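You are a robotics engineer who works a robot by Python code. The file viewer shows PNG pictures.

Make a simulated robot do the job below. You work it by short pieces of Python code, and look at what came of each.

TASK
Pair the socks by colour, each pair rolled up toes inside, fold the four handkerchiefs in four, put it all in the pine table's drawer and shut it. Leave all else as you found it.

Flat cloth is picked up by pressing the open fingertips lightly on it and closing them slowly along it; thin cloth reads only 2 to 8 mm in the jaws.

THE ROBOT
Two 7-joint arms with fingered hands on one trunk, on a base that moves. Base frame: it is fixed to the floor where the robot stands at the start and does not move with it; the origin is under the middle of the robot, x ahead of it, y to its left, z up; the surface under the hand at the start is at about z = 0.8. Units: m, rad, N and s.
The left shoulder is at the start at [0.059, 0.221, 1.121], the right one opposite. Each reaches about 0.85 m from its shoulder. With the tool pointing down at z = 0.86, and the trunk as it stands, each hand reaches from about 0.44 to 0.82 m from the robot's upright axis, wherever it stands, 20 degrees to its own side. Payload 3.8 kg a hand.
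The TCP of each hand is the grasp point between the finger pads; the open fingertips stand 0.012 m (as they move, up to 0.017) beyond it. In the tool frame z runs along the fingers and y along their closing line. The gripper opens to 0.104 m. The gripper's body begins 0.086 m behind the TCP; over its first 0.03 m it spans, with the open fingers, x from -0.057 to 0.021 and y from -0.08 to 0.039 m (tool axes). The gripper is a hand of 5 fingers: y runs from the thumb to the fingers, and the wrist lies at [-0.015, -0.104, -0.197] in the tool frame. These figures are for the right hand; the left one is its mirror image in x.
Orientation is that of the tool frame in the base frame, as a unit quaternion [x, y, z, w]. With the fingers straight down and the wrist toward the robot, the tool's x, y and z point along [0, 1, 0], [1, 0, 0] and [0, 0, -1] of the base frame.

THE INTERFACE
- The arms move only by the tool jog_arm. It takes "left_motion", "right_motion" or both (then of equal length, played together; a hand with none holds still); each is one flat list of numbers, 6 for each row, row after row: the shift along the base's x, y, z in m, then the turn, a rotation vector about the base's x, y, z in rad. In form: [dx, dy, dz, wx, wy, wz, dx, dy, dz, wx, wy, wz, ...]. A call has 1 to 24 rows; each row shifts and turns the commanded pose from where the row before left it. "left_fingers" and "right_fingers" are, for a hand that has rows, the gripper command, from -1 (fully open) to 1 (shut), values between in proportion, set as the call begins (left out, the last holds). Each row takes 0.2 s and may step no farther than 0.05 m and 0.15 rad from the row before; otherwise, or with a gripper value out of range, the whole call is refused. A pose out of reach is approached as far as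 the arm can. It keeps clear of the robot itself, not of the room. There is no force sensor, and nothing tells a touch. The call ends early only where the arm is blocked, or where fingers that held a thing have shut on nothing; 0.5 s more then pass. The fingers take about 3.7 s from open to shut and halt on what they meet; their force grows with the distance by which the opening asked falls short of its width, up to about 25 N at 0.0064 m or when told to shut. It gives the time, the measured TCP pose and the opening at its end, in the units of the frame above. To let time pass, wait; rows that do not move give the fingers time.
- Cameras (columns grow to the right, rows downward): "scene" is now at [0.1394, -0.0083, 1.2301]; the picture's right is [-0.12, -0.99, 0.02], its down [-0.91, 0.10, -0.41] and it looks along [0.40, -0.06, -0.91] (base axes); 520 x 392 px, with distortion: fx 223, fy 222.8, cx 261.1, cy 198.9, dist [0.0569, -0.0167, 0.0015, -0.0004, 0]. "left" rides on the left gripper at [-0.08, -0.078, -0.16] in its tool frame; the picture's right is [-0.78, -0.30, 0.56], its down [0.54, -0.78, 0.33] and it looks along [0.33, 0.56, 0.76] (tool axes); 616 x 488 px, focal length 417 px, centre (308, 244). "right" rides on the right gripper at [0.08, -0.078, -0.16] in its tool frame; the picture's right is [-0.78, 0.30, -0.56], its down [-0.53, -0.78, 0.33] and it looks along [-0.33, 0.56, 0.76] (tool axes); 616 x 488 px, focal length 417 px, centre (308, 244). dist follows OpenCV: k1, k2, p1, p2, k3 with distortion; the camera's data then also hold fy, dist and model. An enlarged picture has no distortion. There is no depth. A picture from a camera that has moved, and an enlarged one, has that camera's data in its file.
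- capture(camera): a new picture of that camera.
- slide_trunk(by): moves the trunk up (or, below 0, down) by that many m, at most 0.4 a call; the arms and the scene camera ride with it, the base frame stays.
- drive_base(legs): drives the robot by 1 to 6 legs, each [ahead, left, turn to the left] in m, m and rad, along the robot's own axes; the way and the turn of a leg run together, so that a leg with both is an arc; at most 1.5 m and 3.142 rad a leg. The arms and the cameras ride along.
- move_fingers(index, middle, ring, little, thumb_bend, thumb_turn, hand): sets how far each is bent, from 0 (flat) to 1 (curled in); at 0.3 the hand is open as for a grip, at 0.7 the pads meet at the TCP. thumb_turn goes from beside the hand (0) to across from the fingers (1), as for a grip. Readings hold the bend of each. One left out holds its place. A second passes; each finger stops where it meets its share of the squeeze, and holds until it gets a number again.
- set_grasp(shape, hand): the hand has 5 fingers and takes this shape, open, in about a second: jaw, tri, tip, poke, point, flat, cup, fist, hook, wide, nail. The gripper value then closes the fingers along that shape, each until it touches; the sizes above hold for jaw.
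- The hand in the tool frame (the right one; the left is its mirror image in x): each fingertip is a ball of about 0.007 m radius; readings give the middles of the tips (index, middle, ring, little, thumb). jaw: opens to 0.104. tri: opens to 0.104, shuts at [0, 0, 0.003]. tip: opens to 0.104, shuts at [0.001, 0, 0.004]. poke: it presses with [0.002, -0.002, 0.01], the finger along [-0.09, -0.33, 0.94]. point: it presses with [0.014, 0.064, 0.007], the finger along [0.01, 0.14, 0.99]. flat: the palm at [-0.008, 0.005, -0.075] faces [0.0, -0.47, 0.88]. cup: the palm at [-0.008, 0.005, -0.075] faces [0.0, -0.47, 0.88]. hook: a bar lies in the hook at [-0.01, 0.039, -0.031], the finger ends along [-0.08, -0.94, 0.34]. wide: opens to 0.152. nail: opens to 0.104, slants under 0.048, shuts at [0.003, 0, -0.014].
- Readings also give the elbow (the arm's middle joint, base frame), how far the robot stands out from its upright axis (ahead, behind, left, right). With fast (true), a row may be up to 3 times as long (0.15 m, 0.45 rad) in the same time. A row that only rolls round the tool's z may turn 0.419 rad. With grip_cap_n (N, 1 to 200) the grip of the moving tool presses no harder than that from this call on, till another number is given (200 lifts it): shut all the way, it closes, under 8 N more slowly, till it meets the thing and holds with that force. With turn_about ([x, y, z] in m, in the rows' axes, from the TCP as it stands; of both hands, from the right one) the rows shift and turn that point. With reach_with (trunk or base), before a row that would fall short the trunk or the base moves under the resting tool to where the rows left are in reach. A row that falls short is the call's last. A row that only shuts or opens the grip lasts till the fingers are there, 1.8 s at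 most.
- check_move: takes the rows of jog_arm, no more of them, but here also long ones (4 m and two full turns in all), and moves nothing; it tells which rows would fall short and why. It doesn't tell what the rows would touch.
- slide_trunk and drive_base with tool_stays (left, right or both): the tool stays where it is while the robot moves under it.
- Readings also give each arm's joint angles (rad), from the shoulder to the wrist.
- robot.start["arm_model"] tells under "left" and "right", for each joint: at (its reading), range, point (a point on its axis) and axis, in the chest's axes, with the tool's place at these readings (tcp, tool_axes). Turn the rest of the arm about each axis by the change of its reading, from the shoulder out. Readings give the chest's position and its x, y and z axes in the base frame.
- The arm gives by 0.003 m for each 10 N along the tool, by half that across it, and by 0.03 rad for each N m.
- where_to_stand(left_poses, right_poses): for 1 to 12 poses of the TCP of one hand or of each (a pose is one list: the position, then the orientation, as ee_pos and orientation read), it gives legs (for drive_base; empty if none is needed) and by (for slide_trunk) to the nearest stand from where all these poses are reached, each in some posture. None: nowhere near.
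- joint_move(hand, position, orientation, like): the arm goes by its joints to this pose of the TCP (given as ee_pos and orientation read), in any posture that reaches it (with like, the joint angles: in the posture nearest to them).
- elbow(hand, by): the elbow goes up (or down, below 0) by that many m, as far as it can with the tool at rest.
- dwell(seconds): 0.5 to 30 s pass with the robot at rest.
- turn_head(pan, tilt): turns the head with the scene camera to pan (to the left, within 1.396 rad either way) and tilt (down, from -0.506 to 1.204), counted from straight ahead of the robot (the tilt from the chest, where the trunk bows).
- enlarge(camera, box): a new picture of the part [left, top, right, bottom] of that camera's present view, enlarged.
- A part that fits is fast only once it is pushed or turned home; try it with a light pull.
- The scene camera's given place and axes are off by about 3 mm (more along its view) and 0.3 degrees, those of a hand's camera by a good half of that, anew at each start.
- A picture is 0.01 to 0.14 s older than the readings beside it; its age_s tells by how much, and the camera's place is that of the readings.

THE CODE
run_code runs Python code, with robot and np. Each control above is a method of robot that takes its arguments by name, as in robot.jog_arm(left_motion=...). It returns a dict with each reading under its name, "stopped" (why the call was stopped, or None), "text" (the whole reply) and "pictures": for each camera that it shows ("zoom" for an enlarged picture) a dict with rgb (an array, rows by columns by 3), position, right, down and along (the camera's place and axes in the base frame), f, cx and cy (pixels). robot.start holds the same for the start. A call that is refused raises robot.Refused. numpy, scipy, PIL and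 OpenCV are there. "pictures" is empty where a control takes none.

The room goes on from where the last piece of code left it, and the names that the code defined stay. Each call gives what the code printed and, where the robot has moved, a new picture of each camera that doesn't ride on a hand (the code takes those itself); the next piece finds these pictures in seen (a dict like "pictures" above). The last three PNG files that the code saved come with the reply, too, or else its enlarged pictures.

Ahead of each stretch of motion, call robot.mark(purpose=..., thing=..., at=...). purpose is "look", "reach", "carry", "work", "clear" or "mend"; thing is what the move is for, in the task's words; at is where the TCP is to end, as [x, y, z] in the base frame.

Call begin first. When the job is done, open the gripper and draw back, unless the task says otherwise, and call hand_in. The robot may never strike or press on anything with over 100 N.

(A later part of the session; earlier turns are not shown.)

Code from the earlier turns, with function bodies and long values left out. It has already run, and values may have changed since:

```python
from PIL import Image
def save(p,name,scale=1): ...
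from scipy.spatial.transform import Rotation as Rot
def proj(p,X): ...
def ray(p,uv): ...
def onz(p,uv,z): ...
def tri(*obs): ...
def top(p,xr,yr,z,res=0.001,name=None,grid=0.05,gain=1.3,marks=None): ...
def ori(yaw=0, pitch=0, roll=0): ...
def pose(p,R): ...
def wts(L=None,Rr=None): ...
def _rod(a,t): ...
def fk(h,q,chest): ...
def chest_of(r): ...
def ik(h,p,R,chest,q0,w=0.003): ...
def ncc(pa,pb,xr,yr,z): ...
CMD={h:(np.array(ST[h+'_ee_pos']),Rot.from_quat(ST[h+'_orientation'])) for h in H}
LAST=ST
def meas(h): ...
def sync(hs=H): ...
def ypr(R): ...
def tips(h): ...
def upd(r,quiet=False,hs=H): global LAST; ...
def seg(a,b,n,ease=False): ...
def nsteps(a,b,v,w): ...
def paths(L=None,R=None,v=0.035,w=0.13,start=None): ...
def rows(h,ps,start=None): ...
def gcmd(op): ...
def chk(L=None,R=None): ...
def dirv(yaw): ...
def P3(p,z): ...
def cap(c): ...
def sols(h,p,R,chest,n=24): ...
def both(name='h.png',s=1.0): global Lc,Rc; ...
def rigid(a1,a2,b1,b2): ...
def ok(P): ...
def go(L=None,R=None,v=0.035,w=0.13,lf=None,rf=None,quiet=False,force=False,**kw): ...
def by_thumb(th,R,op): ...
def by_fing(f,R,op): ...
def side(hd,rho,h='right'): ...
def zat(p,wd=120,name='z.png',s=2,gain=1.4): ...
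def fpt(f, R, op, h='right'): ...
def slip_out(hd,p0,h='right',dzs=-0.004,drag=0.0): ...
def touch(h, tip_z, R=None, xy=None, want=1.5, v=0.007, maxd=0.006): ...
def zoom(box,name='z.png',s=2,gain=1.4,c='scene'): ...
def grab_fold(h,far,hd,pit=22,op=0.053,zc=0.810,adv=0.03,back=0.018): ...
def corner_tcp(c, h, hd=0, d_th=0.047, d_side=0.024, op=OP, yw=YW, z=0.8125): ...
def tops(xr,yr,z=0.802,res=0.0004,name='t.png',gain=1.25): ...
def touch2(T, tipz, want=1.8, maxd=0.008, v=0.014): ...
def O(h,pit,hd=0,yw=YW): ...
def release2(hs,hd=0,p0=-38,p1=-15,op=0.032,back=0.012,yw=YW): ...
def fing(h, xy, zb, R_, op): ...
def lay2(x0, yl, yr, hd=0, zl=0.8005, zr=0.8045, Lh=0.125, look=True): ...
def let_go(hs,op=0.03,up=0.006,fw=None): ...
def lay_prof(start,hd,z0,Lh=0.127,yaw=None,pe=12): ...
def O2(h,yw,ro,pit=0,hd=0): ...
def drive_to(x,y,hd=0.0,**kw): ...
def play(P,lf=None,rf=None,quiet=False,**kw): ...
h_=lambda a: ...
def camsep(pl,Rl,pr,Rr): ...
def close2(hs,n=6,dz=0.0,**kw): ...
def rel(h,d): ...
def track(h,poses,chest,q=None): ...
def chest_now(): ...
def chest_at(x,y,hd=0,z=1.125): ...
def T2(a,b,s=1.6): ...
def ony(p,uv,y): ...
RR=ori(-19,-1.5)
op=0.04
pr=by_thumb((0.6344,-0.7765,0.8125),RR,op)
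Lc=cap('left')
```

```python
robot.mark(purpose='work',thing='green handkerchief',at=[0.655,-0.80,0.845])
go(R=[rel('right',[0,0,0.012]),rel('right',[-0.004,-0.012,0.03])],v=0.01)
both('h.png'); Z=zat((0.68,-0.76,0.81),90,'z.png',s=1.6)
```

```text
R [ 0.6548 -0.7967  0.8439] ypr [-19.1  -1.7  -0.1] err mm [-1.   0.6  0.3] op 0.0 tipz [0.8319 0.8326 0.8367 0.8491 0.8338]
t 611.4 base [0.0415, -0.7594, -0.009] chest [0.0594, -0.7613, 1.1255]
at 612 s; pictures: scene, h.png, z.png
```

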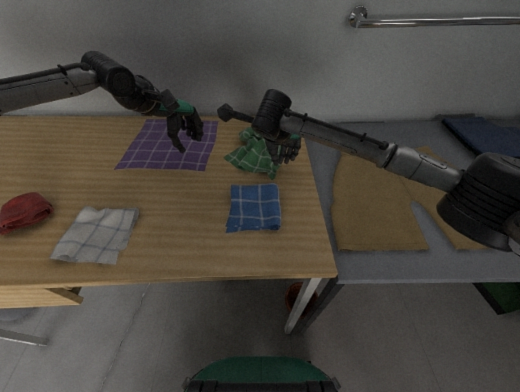

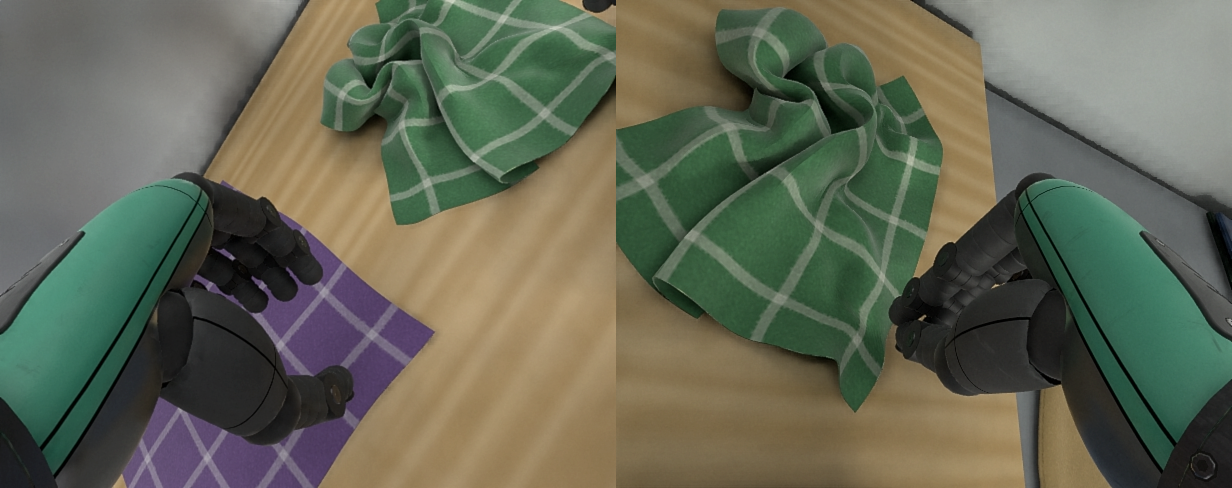

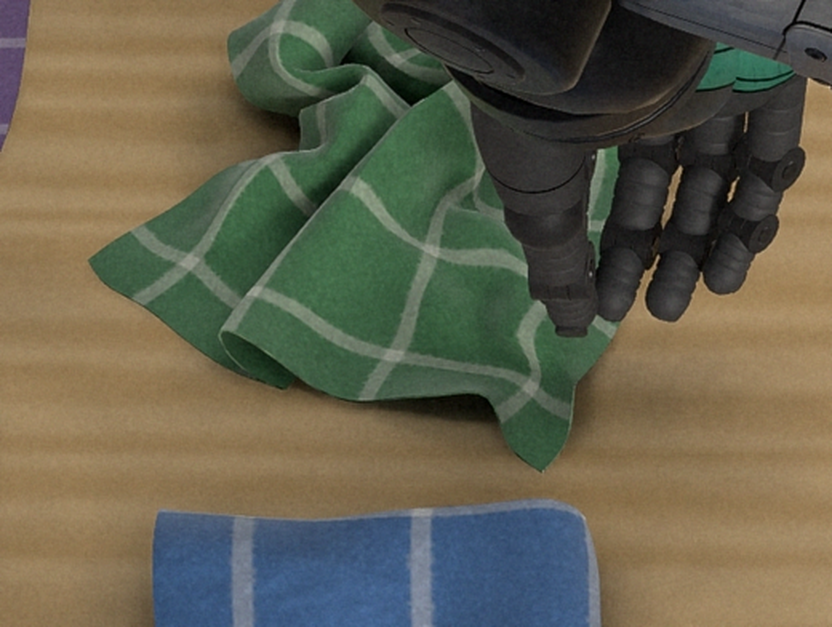

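```python
ZR=zoom([90,250,310,424],'zr.png',s=1.6,gain=1.5,c='right')
Z=zat((0.65,-0.755,0.81),55,'z.png',s=1.6,gain=1.7)
```

```text
at 614 s; pictures: zr.png, z.png
```

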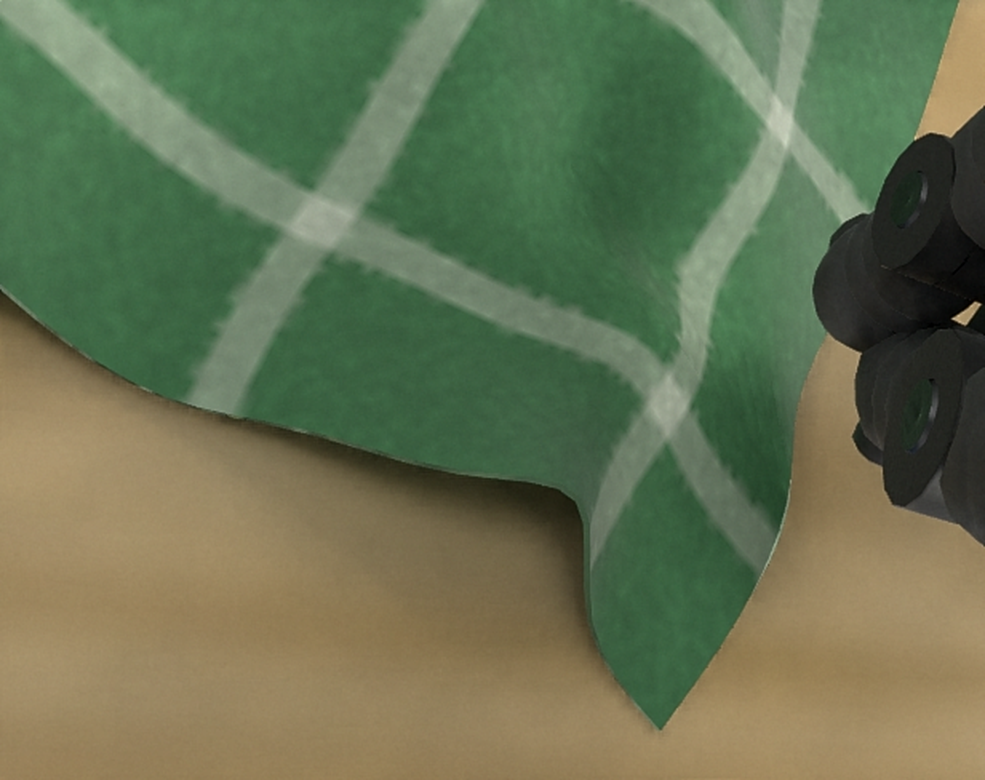

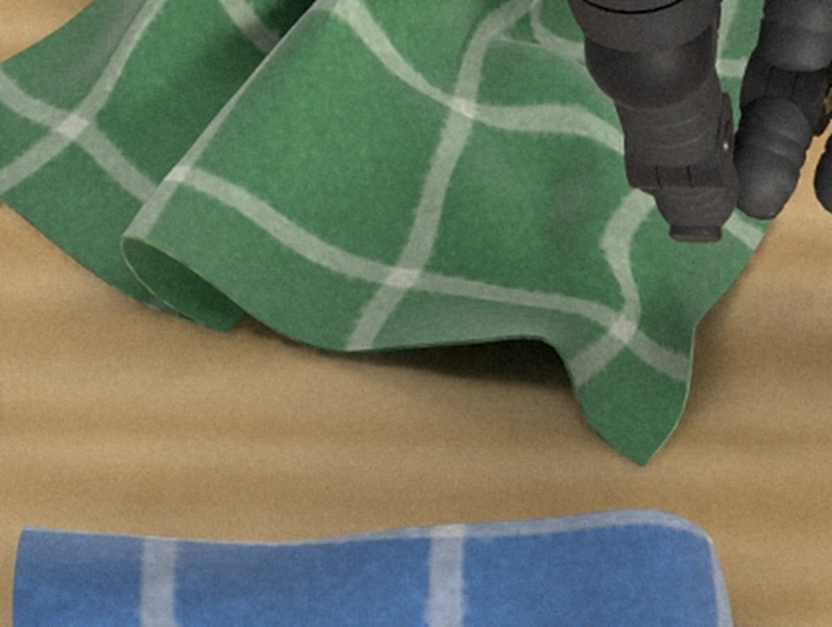

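```python
for nm,a,b in [('corner',(643,465),(660,730)),('stripe2 end',(361,351),(215,411)),('peak',(548,340),(570,493)),('stripe1 end',(575,380),(591,548)),('cross11',(623,329),(667,403)),('cross21',(404,277),(324,224)),('side stripe end',(688,370),(771,556))]:
    print(nm,T2(a,b))
print('blue tube',onz(Z,np.array((640,511))/1.6,0.812),onz(Z,np.array((450,524))/1.6,0.81))
```

```text
corner (array([ 0.6191, -0.7934,  0.8001]), array([0.0028, 0.0028]))
stripe2 end (array([ 0.6461, -0.7406,  0.8034]), array([0.0032, 0.0032]))
peak (array([ 0.6413, -0.7761,  0.8103]), array([0.0029, 0.0029]))
stripe1 end (array([ 0.6368, -0.7813,  0.8046]), array([0.0027, 0.0027]))
cross11 (array([ 0.6549, -0.7911,  0.7998]), array([0.0027, 0.0027]))
cross21 (array([ 0.6681, -0.7486,  0.8014]), array([0.0032, 0.0032]))
side stripe end (array([ 0.6378, -0.8026,  0.8059]), array([0.0025, 0.0025]))
blue tube [ 0.5987 -0.7939  0.812 ] [ 0.5976 -0.7603  0.81  ]
at 614 s; pictures: none, as the robot has not moved
```

```python
pk=onz(ZR,np.array((560,490))/1.6,0.813); print(pk,onz(ZR,np.array((660,730))/1.6,0.803),onz(ZR,np.array((215,411))/1.6,0.804))
RR=ori(-12,-2); op=0.044
th=np.array([pk[0],pk[1],0.8125])-0.014*dirv(-12)
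pr=by_thumb(th,RR,op); print(th,pr)
robot.mark(purpose='mend',thing='green handkerchief',at=[float(x) for x in pr])
robot.jog_arm  # noqa
ps=seg(CMD['right'],(pr+[0,0,0.024],RR),7)
play({'right':ps},rf=gcmd(op),quiet=True)
touch2({'right':(pr[:2],RR)},{'right':0.803},want=1.8)
Rc=cap('right'); zoom([150,220,400,418],'zr.png',s=1.3,gain=1.3,c='right'); print(np.round(tips('right'),4))
Z=zat((0.65,-0.765,0.81),55,'z.png',s=1.4,gain=1.7)
```

```text
[ 0.6397 -0.7709  0.813 ] [ 0.6178 -0.7892  0.803 ] [ 0.6449 -0.7373  0.804 ]
[ 0.626  -0.768   0.8125] [ 0.6542 -0.774   0.8165]
right give 3.0 cmd z 0.8124 tipz [0.8056 0.8057 0.8099 0.821  0.804 ]
[[ 0.6831 -0.7741  0.8126]
 [ 0.6799 -0.7906  0.8127]
 [ 0.6769 -0.8072  0.8169]
 [ 0.6758 -0.8218  0.828 ]
 [ 0.6243 -0.7673  0.811 ]]
at 617 s; pictures: scene, zr.png, z.png
```

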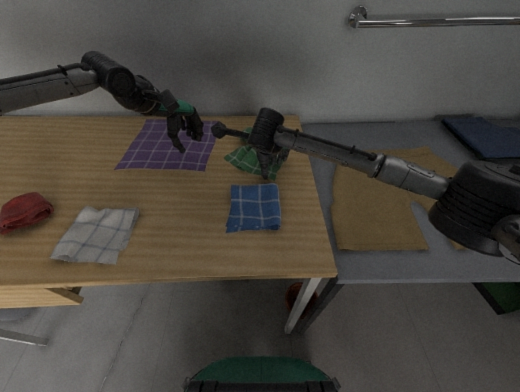

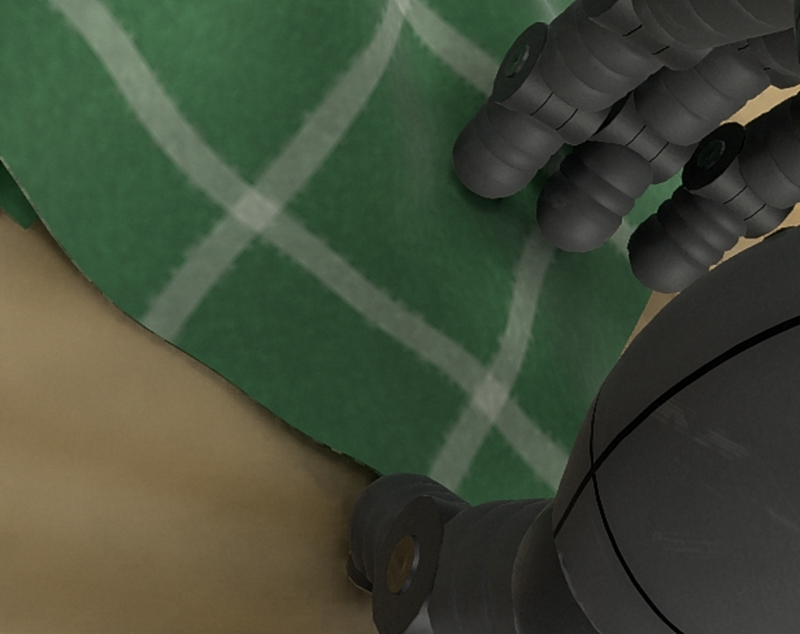

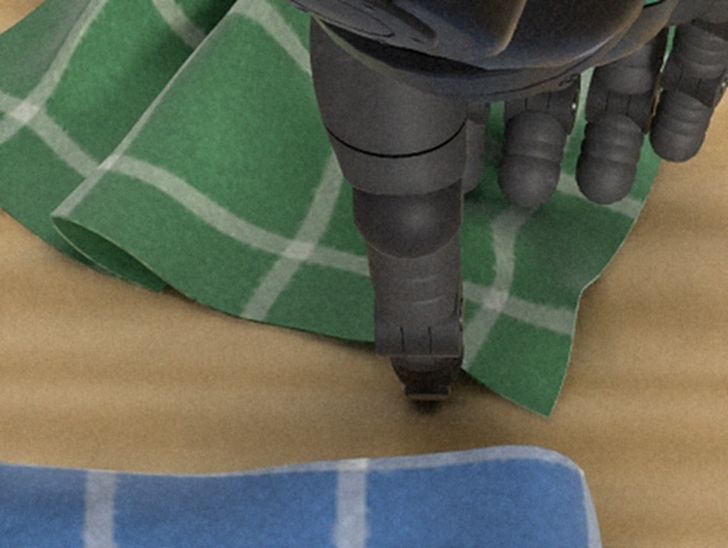

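```python
play({'right':[CMD['right']]*4},rf=gcmd(0.018),quiet=True)
zoom([150,220,400,418],'zr.png',s=1.3,gain=1.3,c='right'); print(np.round(tips('right'),4),LAST['right_opening'])
Z=zat((0.65,-0.765,0.81),55,'z.png',s=1.4,gain=1.7)
```

```text
[[ 0.6631 -0.7696  0.8116]
 [ 0.6612 -0.7873  0.8124]
 [ 0.6534 -0.8028  0.8145]
 [ 0.6517 -0.8169  0.8268]
 [ 0.6439 -0.772   0.814 ]] 0.0107
at 619 s; pictures: scene, zr.png, z.png
```

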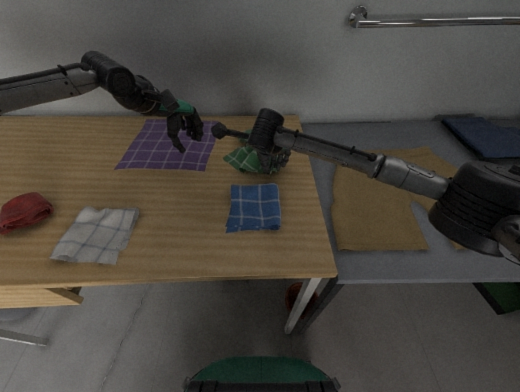

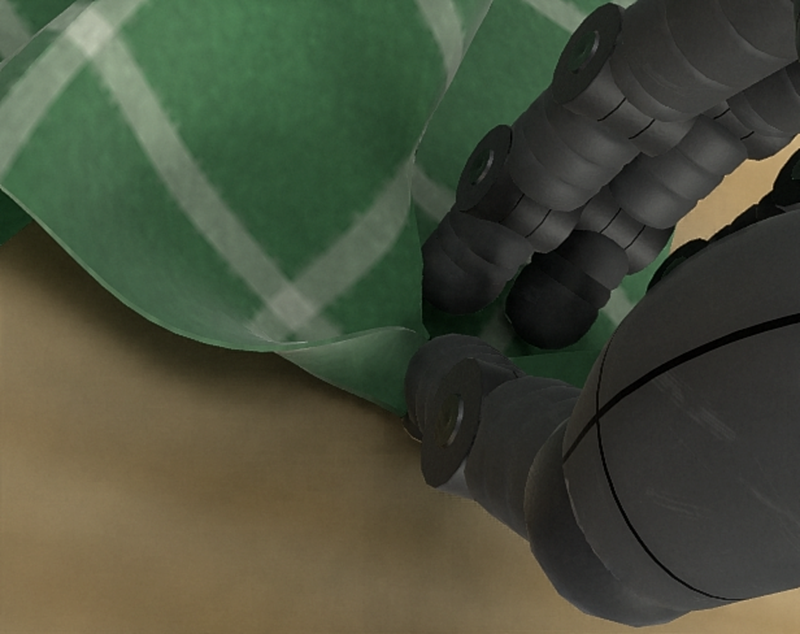

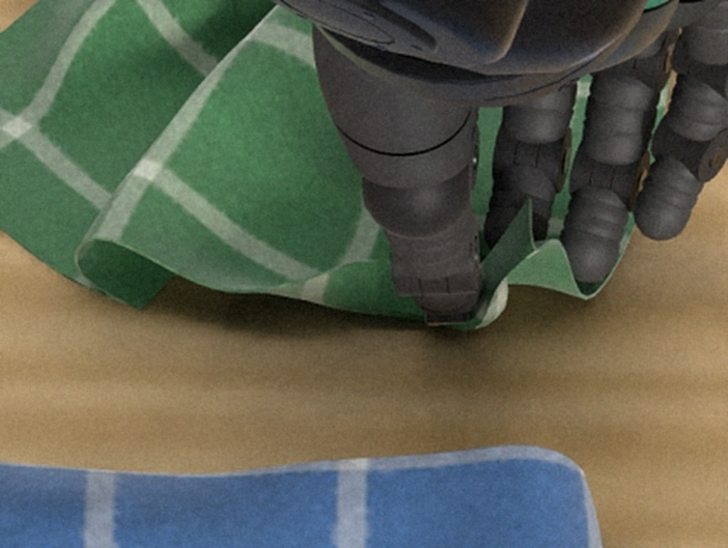

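```python
close2(['right'],3,quiet=True)
zoom([200,260,380,402],'zr0.png',s=1.2,gain=1.6,c='right'); print(np.round(tips('right'),4),LAST['right_opening'])
robot.mark(purpose='work',thing='green handkerchief',at=[0.65,-0.785,0.842])
go(R=[rel('right',[0,0,0.012]),rel('right',[-0.003,-0.01,0.028])],v=0.01)
zoom([150,220,400,418],'zr.png',s=1.3,gain=1.4,c='right')
Z=zat((0.67,-0.755,0.82),80,'z.png',s=1.6,gain=1.6)
```

```text
[[ 0.66   -0.7692  0.8115]
 [ 0.6569 -0.7861  0.8116]
 [ 0.6507 -0.8024  0.8138]
 [ 0.6482 -0.816   0.8266]
 [ 0.6512 -0.7739  0.8147]] 0.0041
R [ 0.65   -0.784   0.8418] ypr [-11.9  -2.1  -0.1] err mm [-1.2 -0.   1.4] op 0.0012 tipz [0.8313 0.8321 0.8334 0.8467 0.8353]
t 621.7 base [0.0415, -0.7594, -0.009] chest [0.0593, -0.7617, 1.1255]
at 622 s; pictures: scene, zr0.png, zr.png, z.png
```

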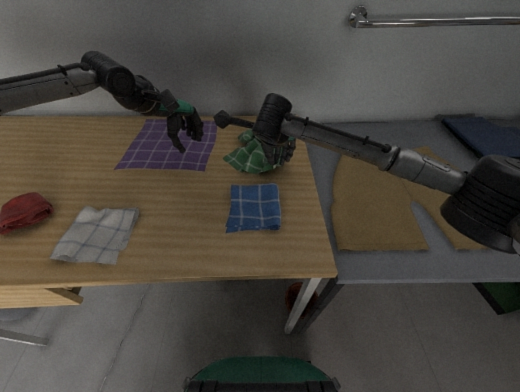

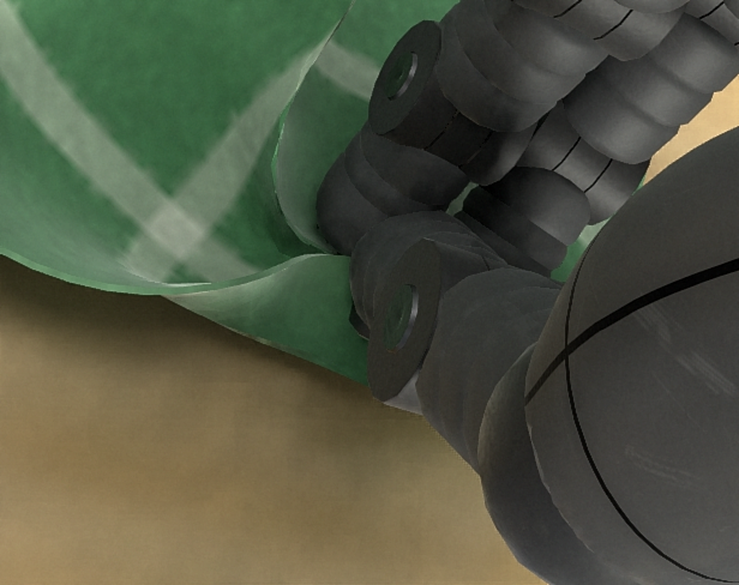

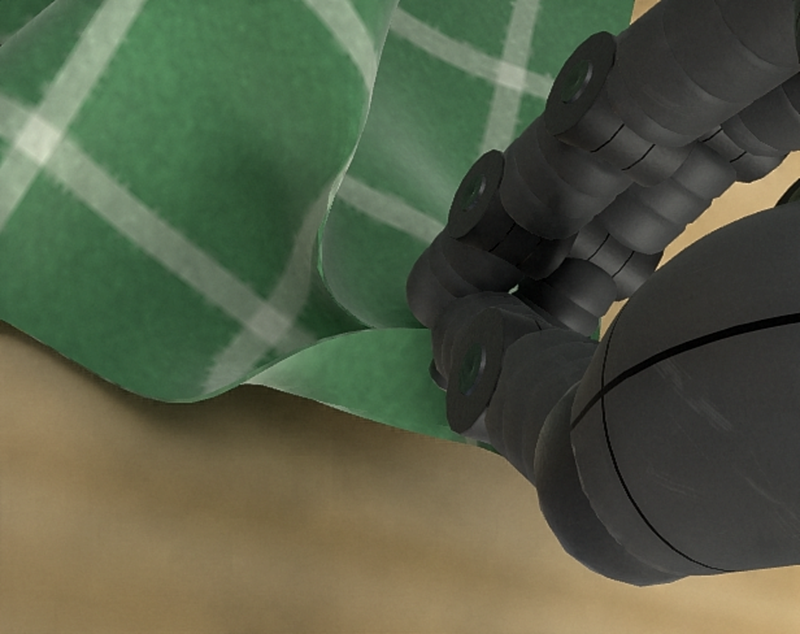

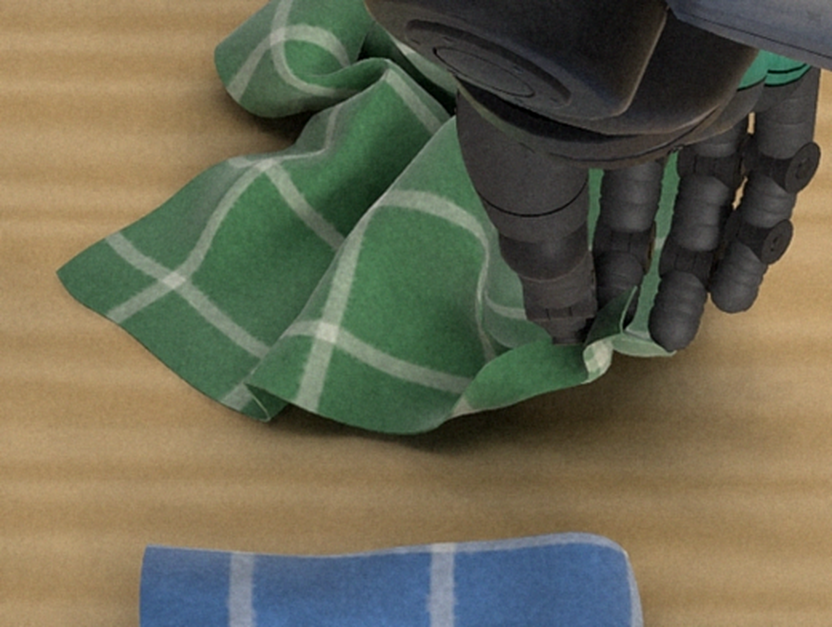

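```python
go(R=[((0.645,-0.85,0.852),ori(-8,0))],L=[((0.69,-0.615,0.865),ori(-32))],v=0.015)
both('h.png')
Z=zat((0.70,-0.74,0.82),110,'z.png',s=2,gain=1.6)
```

```text
L [ 0.6883 -0.6155  0.8655] ypr [-32.1  -0.1  -0.2] err mm [-1.7 -0.5  0.5] op 0.0412 tipz [0.8546 0.8545 0.8582 0.8706 0.8553]
R [ 0.6447 -0.8498  0.8525] ypr [-7.9 -0.3 -0.1] err mm [-0.3  0.2  0.5] op 0.0012 tipz [0.8418 0.8427 0.8441 0.8573 0.846 ]
t 623.3 base [0.0415, -0.7594, -0.009] chest [0.0592, -0.761, 1.1264]
at 623 s; pictures: scene, h.png, z.png
```

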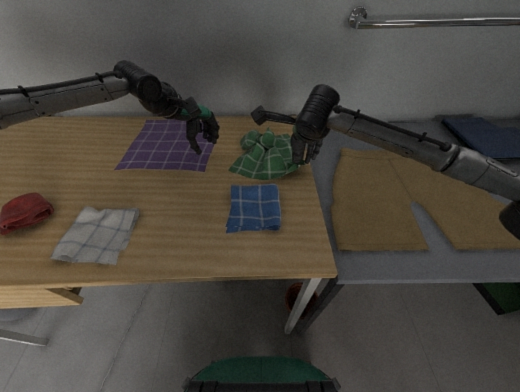

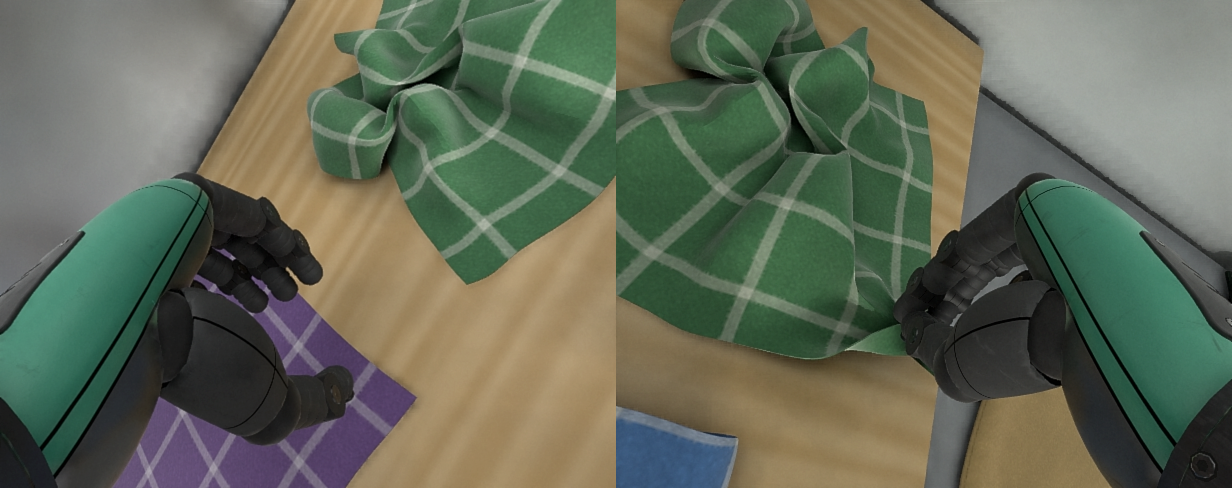

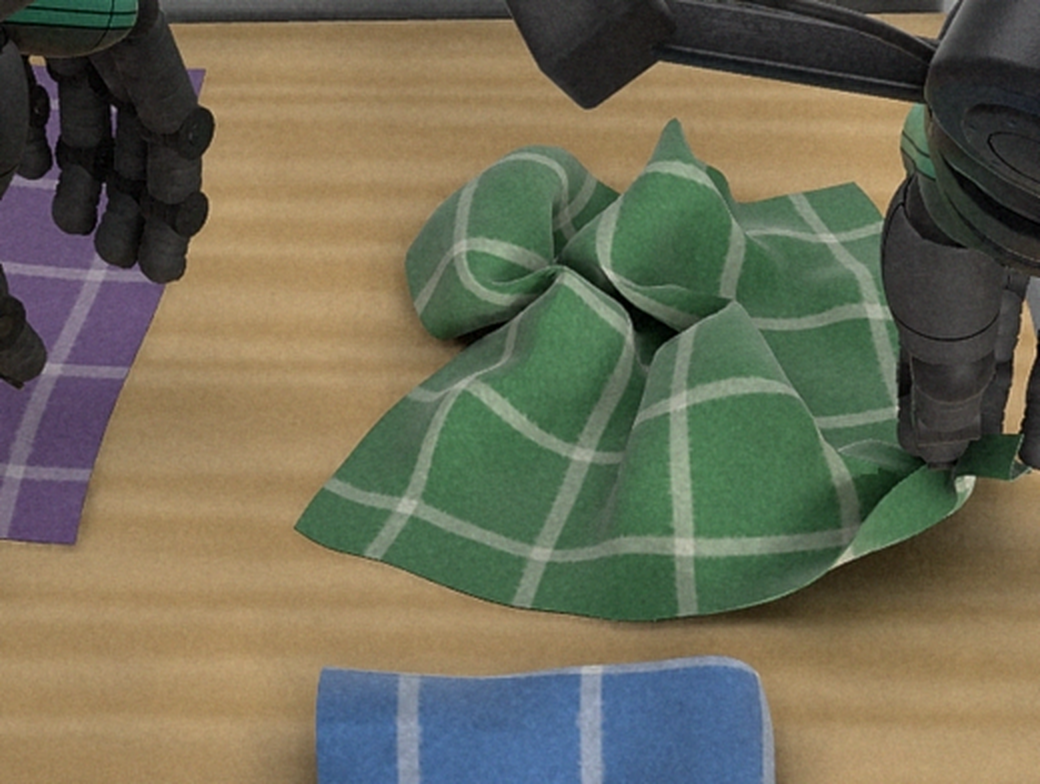

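```python
robot.mark(purpose='work',thing='green handkerchief',at=[0.675,-0.85,0.935])
go(R=[((0.675,-0.85,0.935),ori(0,0))],L=[((0.625,-0.64,0.865),ori(-25,-25))],v=0.016,lf=gcmd(0.036))
both('h.png')
Z=zat((0.70,-0.74,0.84),110,'z.png',s=2,gain=1.6)
```

```text
L [ 0.6235 -0.6396  0.8663] ypr [-25.  -25.1   0.1] err mm [-1.5  0.4  1.3] op 0.0354 tipz [0.8666 0.8666 0.8705 0.8823 0.8458]
R [ 0.6745 -0.8497  0.936 ] ypr [ 0.  -0.2  0. ] err mm [-0.5  0.3  1. ] op 0.0012 tipz [0.9253 0.9261 0.9275 0.9407 0.9295]
t 624.9 base [0.0415, -0.7594, -0.009] chest [0.0592, -0.7612, 1.1257]
at 625 s; pictures: scene, h.png, z.png
```

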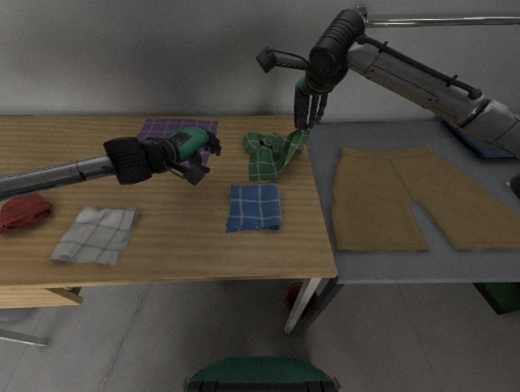

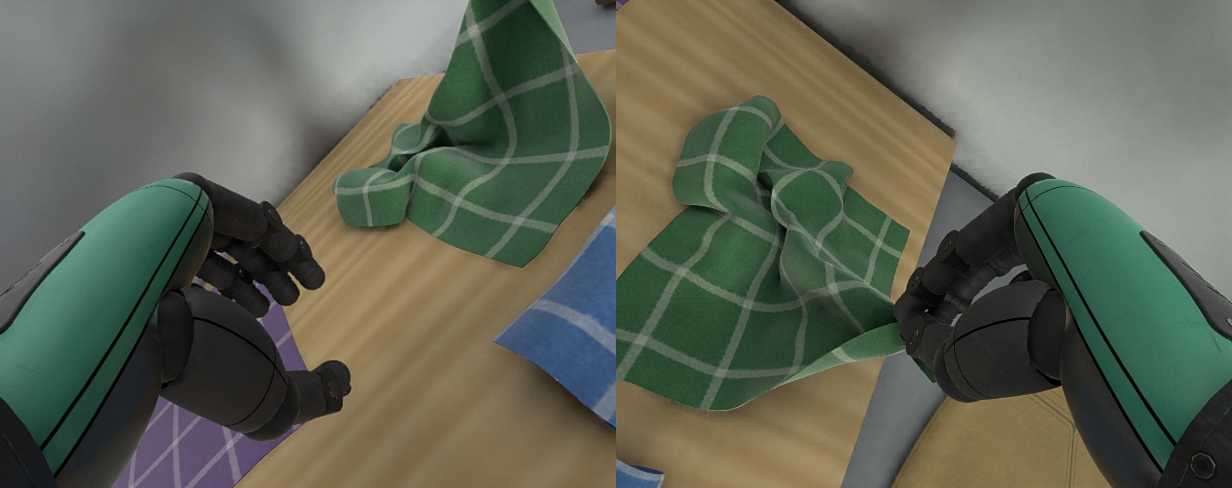

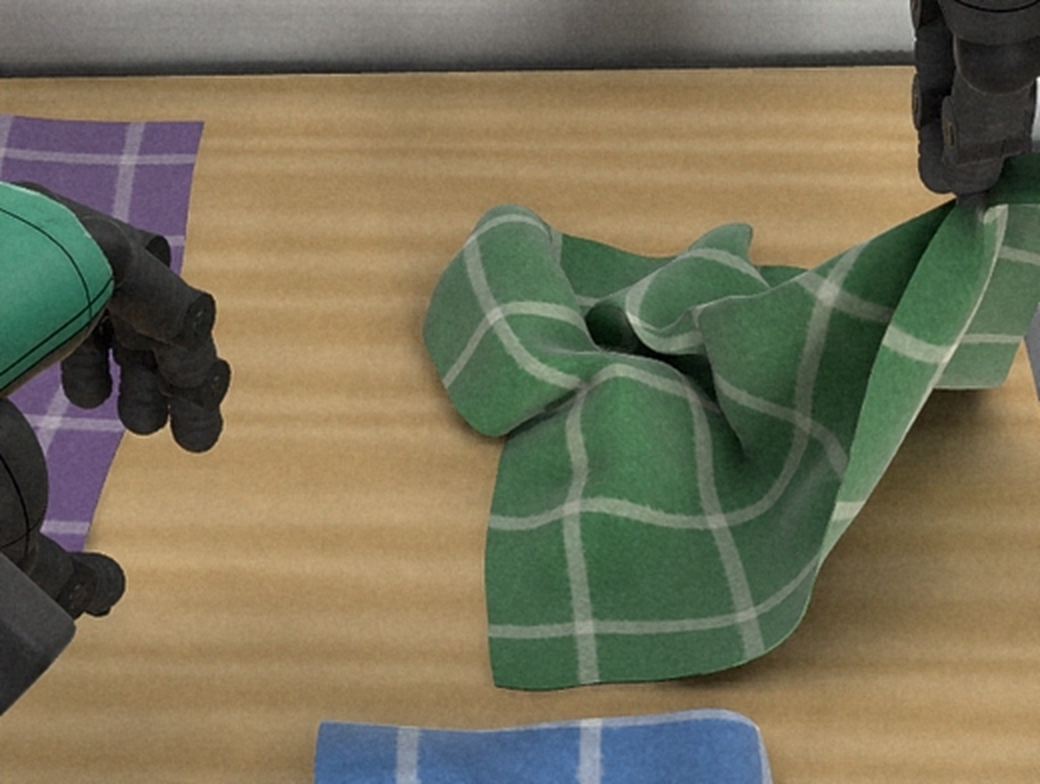

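```python
def HS(h,yaw=0,down=0):
    # handshake pose: tool z ahead (tilted down by 'down'), fingers on the outer side
    sg=1 if h=='left' else -1
    z=np.array([1,0,0.]);y=np.array([0,sg,0.]);x=np.cross(y,z)
    return Rot.from_euler('z',yaw,degrees=True)*Rot.from_euler('y',down,degrees=True)*Rot.from_matrix(np.c_[x,y,z])
track('left',[((0.60,-0.66,0.90),HS('left',-25,40)),((0.60,-0.70,0.92),HS('left',-20,20)),((0.68,-0.76,0.90),HS('left',-10,15)),((0.68,-0.76,0.90),HS('left',-40,15)),((0.68,-0.76,0.90),HS('left',20,15))],chest_now())
robot.mark(purpose='work',thing='green handkerchief',at=[0.70,-0.78,1.11])
go(R=[((0.70,-0.80,1.02),ori(5,0)),((0.70,-0.78,1.11),ori(10,0))],L=[((0.60,-0.65,0.895),HS('left',-30,50)),((0.59,-0.68,0.915),HS('left',-25,20))],v=0.02,w=0.14)
both('h.png')
Z=zat((0.70,-0.76,0.93),150,'z.png',s=2,gain=1.6)
```

```text
[ 0.6  -0.66  0.9 ] [ 1.04  0.67 -1.19  2.11  0.02 -1.72  2.55] err 0.0001 elbow [ 0.296 -0.381  0.969]
[ 0.6  -0.7   0.92] [ 1.01  0.54 -1.31  2.05 -0.37 -1.74  2.83] err 0.0 elbow [ 0.302 -0.416  0.946]
[ 0.68 -0.76  0.9 ] [ 1.07  0.14 -1.32  1.45 -0.47 -1.71  2.97] err 0.0001 elbow [ 0.334 -0.529  0.943]
[ 0.68 -0.76  0.9 ] [ 1.1   0.52 -1.36  1.75 -0.35 -1.15  2.92] err 0.0001 elbow [ 0.318 -0.421  0.963]
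[ 0.68 -0.76  0.9 ] [ 0.99 -0.37 -0.86  0.82 -0.96 -1.86  2.97] err 0.0112 elbow [ 0.305 -0.668  0.952]
L [ 0.5894 -0.6794  0.9154] ypr [ 64.8   0.1 -69.9] err mm [-0.6  0.6  0.4] op 0.0354 tipz [0.9132 0.8967 0.8819 0.8715 0.9068]
R [ 0.6997 -0.7803  1.1098] ypr [ 9.9 -0.   0.2] err mm [-0.3 -0.3 -0.2] op 0.0012 tipz [1.0991 1.0999 1.1012 1.1144 1.1032]
t 629.5 base [0.0415, -0.7594, -0.009] chest [0.0597, -0.7612, 1.1249]
at 630 s; pictures: scene, h.png, z.png
```

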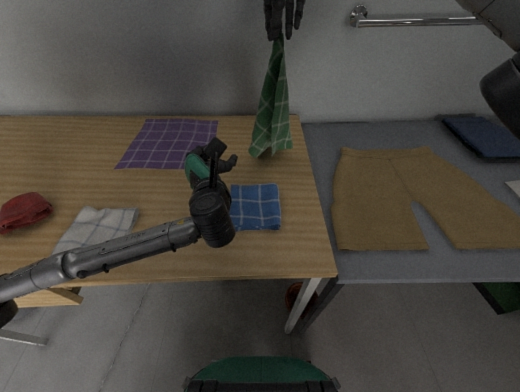

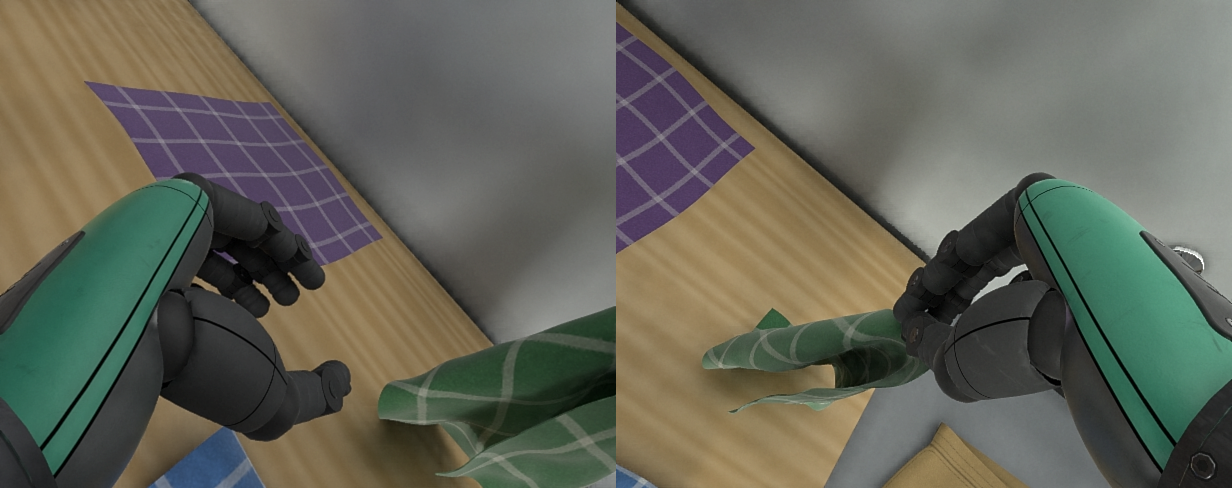

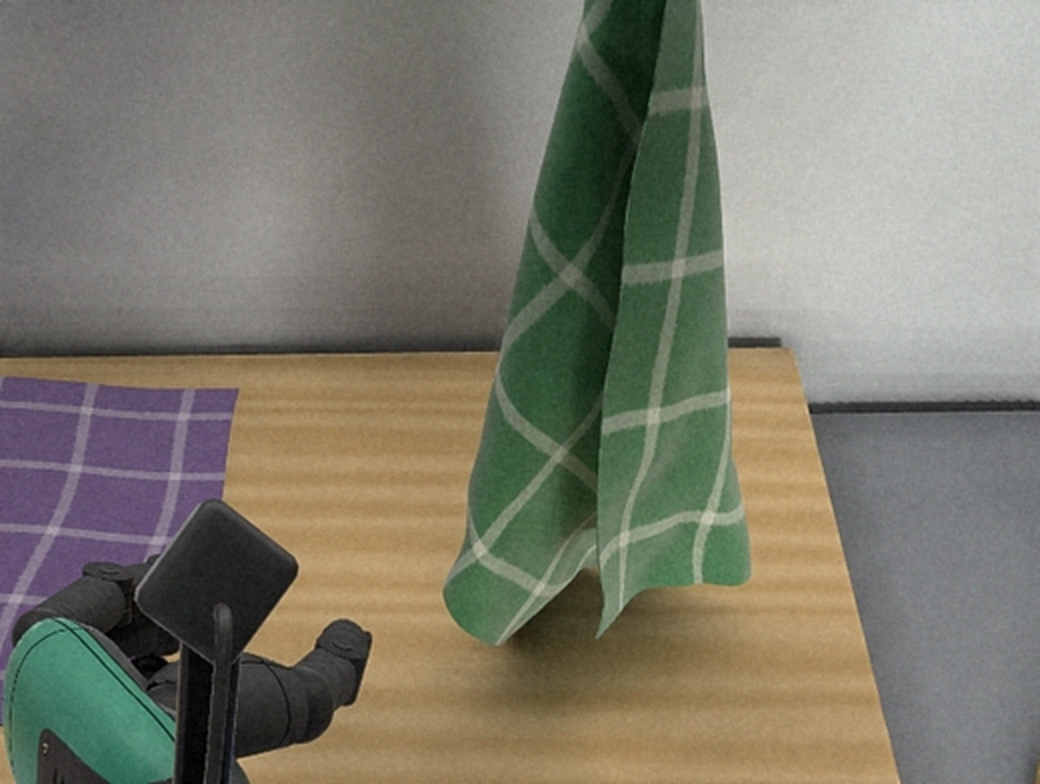

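```python
ZL=zoom([400,330,600,488],'zl.png',s=1.3,gain=1.7,c='left')
ZR=zoom([70,290,290,464],'zr.png',s=1.5,gain=1.5,c='right')
print(tri((Z,(597/2,638/2)),(Lc,(435,476)),(Rc,(730-616,411))))
print(LAST['left_joint angles'])
```

```text
(array([ 0.6574, -0.784 ,  0.8524]), [0.004269994054184716, 0.005548876950423566, 0.0096636319949992])
[0.885, 0.67, -1.218, 2.161, -0.393, -1.6, 2.779]
at 632 s; pictures: zl.png, zr.png
```

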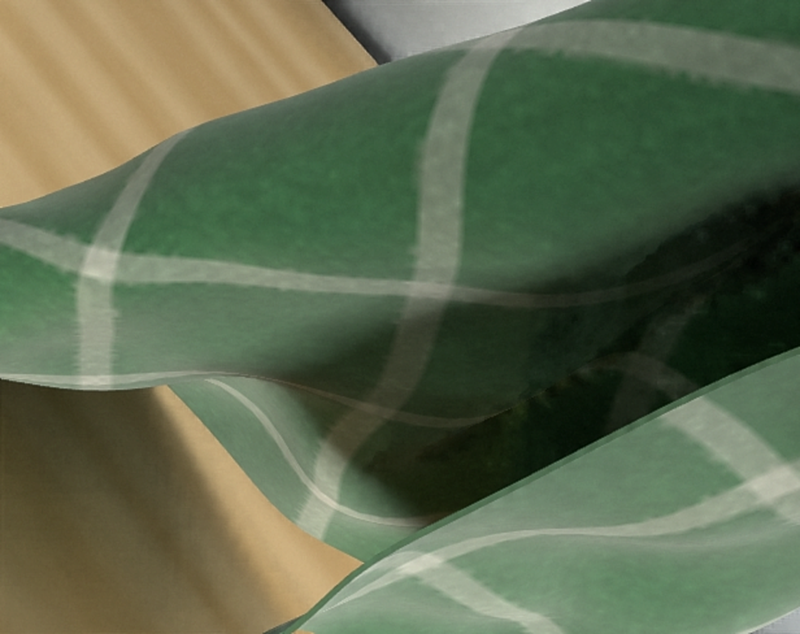

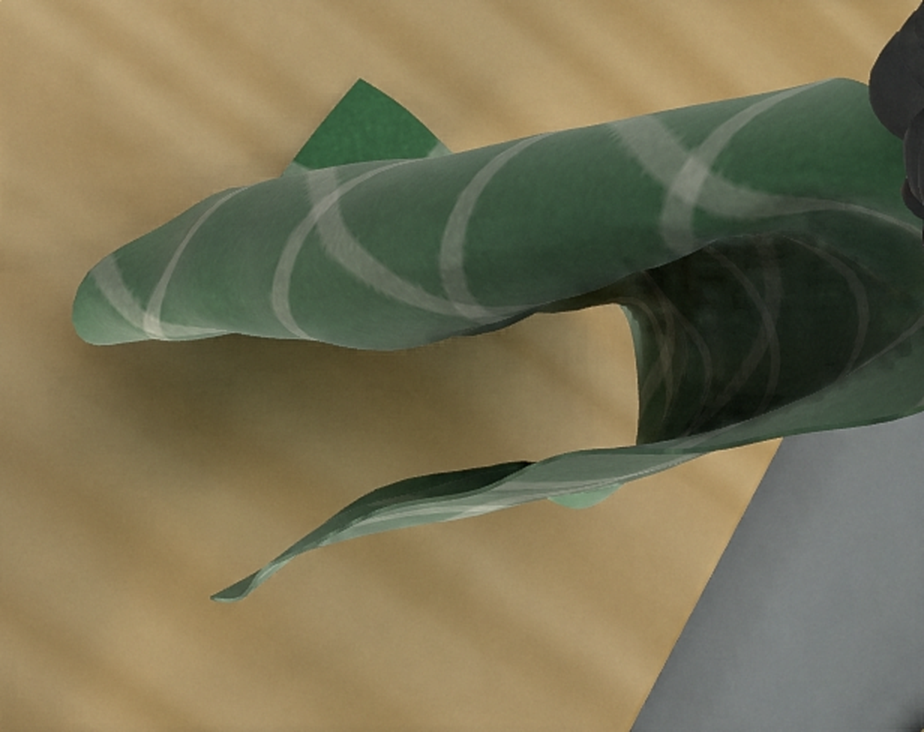

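```python
Z=zat((0.68,-0.79,0.88),70,'z.png',s=1.6,gain=1.6)
Lc=cap('left'); Image.fromarray(np.clip(Lc['rgb']*1.6,0,255).astype('uint8')).resize((1232,976),Image.LANCZOS).save('l.png')
ZR=zoom([70,290,290,464],'zr.png',s=1.6,gain=1.5,c='right')
```

```text
at 632 s; pictures: z.png, l.png, zr.png
```

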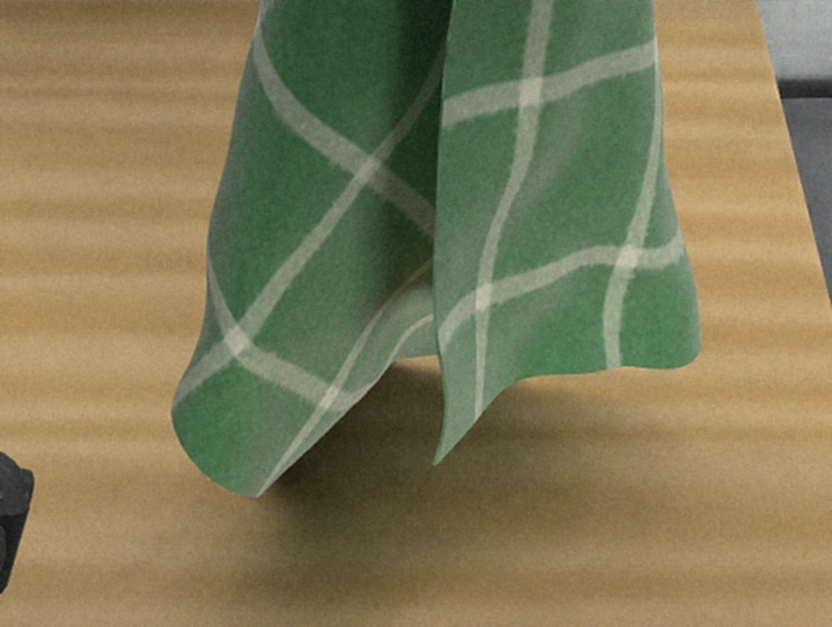

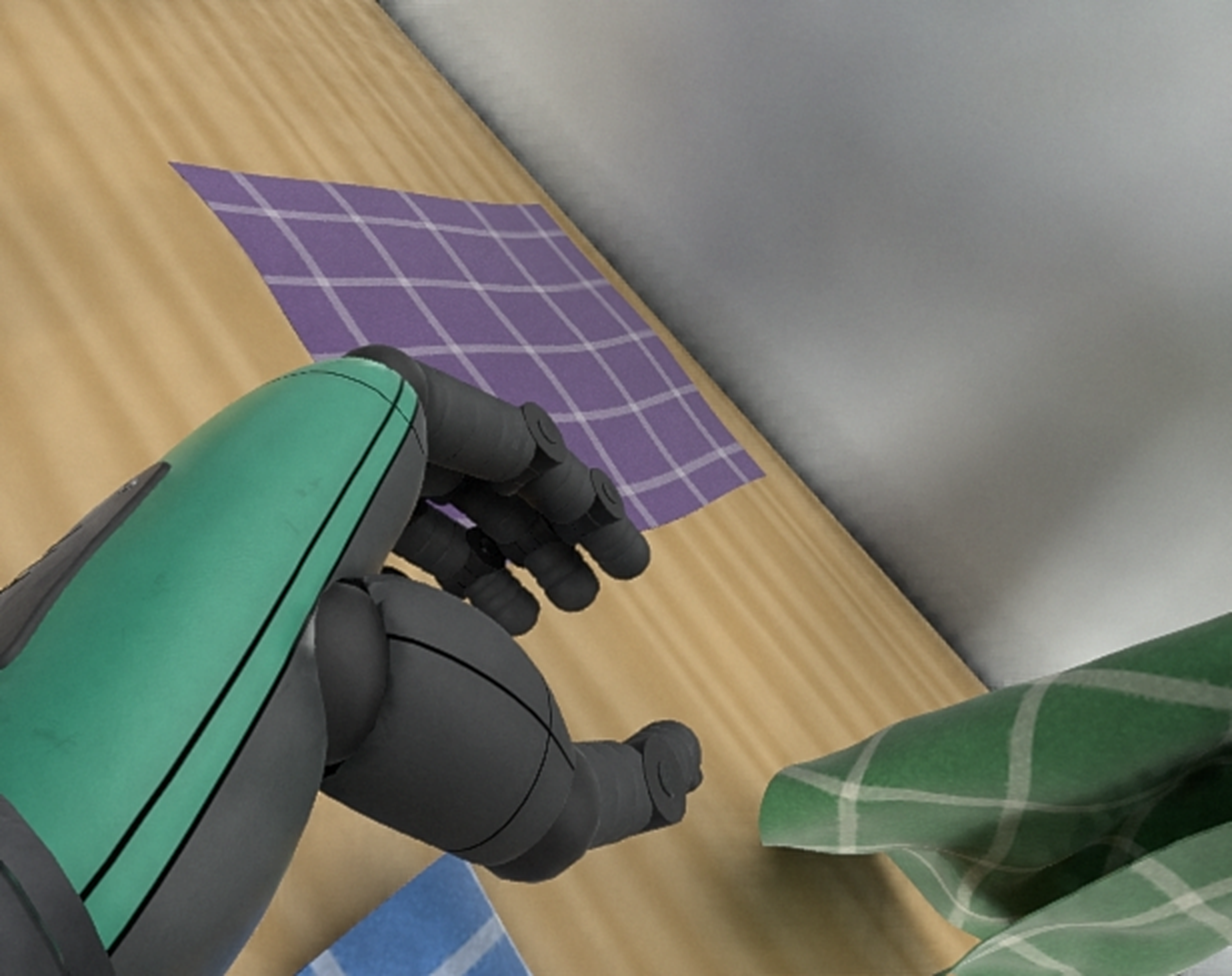

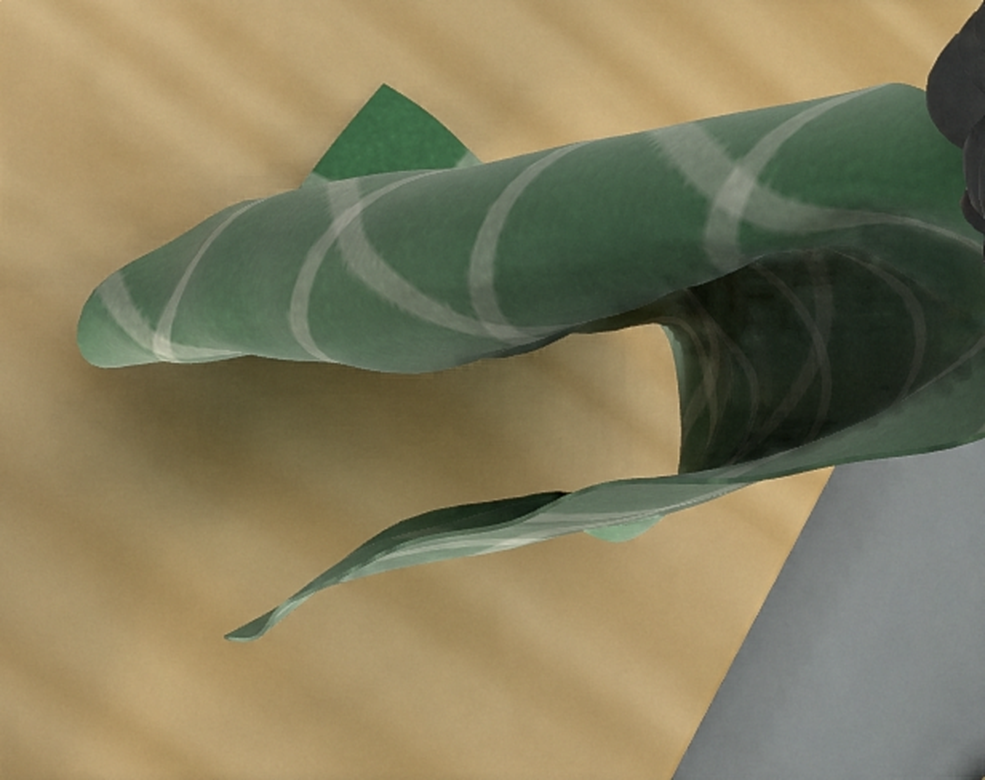

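```python
def T3(*o):
    X,e=tri(*o); return np.round(X,4),np.round(e,4)
a=lambda *p:np.array(p)/1.6
b=lambda *p:np.array(p)/2
print('A',T3((Z,a(435,465)),(ZR,a(224,637))))
print('c11',T3((Z,a(483,296)),(Lc,b(1005,941))))
print('c21',T3((Z,a(531,90)),(Lc,b(1190,903))))
print('e2',T3((Z,a(443,113)),(Lc,b(1140,861))))
print('lobe',T3((Z,a(236,341)),(Lc,b(848,793))),T3((Z,a(236,341)),(ZR,a(162,350))))
for nm,uv,z in [('e1',(439,330),0.875),('c12',(628,258),0.87)]: print(nm,np.round(onz(Z,a(*uv),z),4))
for uv,z in [((224,637),0.853),((290,600),0.875),((400,522),0.87),((560,492),0.86),((620,540),0.84)]: print(uv,np.round(onz(ZR,a(*uv),z),4))
```

```text
A (array([ 0.6474, -0.7893,  0.8641]), array([0.0019, 0.0019]))
c11 (array([ 0.6618, -0.801 ,  0.895 ]), array([0.0027, 0.0027]))
c21 (array([ 0.6657, -0.8089,  0.9422]), array([0.0025, 0.0025]))
e2 (array([ 0.6539, -0.7908,  0.9451]), array([0.0023, 0.0023]))
lobe (array([ 0.6629, -0.7481,  0.8829]), array([0.0025, 0.0025])) (array([ 0.6789, -0.7457,  0.8734]), array([0.0018, 0.0018]))
e1 [ 0.681  -0.7929  0.875 ]
c12 [ 0.7141 -0.8382  0.87  ]
(224, 637) [ 0.6482 -0.7894  0.853 ]
(290, 600) [ 0.6569 -0.7913  0.875 ]
(400, 522) [ 0.679  -0.8009  0.87  ]
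(560, 492) [ 0.7031 -0.8275  0.86  ]
(620, 540) [ 0.707  -0.8508  0.84  ]
at 632 s; pictures: none, as the robot has not moved
```

```python
RLh=HS('left',-28,15); tg=np.array([0.662,-0.801,0.893]); zd=RLh.apply([0,0,1])
robot.mark(purpose='reach',thing='green handkerchief',at=[float(x) for x in tg])
go(L=[((0.598,-0.75,0.912),RLh),(tg-0.042*zd,RLh)],v=0.022,lf=gcmd(0.028))
Z=zat((0.66,-0.78,0.89),70,'z.png',s=1.6,gain=1.6)
Lc=cap('left'); ZL=zoom([230,220,480,418],'zl.png',s=1.6,gain=1.6,c='left'); Rc=cap('right'); ZR=zoom([0,290,250,488],'zr.png',s=1.6,gain=1.5,c='right'); print(np.round(tips('left'),4))
```

```text
L [ 0.6252 -0.7816  0.9044] ypr [ 62.   -0.2 -75.1] err mm [-1.   0.4  0.5] op 0.0278 tipz [0.9028 0.8859 0.8713 0.8592 0.8964]
t 634.1 base [0.0415, -0.7594, -0.009] chest [0.0592, -0.7614, 1.126]
[[ 0.6395 -0.7639  0.9098]
 [ 0.6361 -0.7639  0.8929]
 [ 0.6293 -0.7599  0.8783]
 [ 0.6172 -0.75    0.8662]
 [ 0.6175 -0.8012  0.9034]]
at 634 s; pictures: scene, z.png, zl.png, zr.png
```

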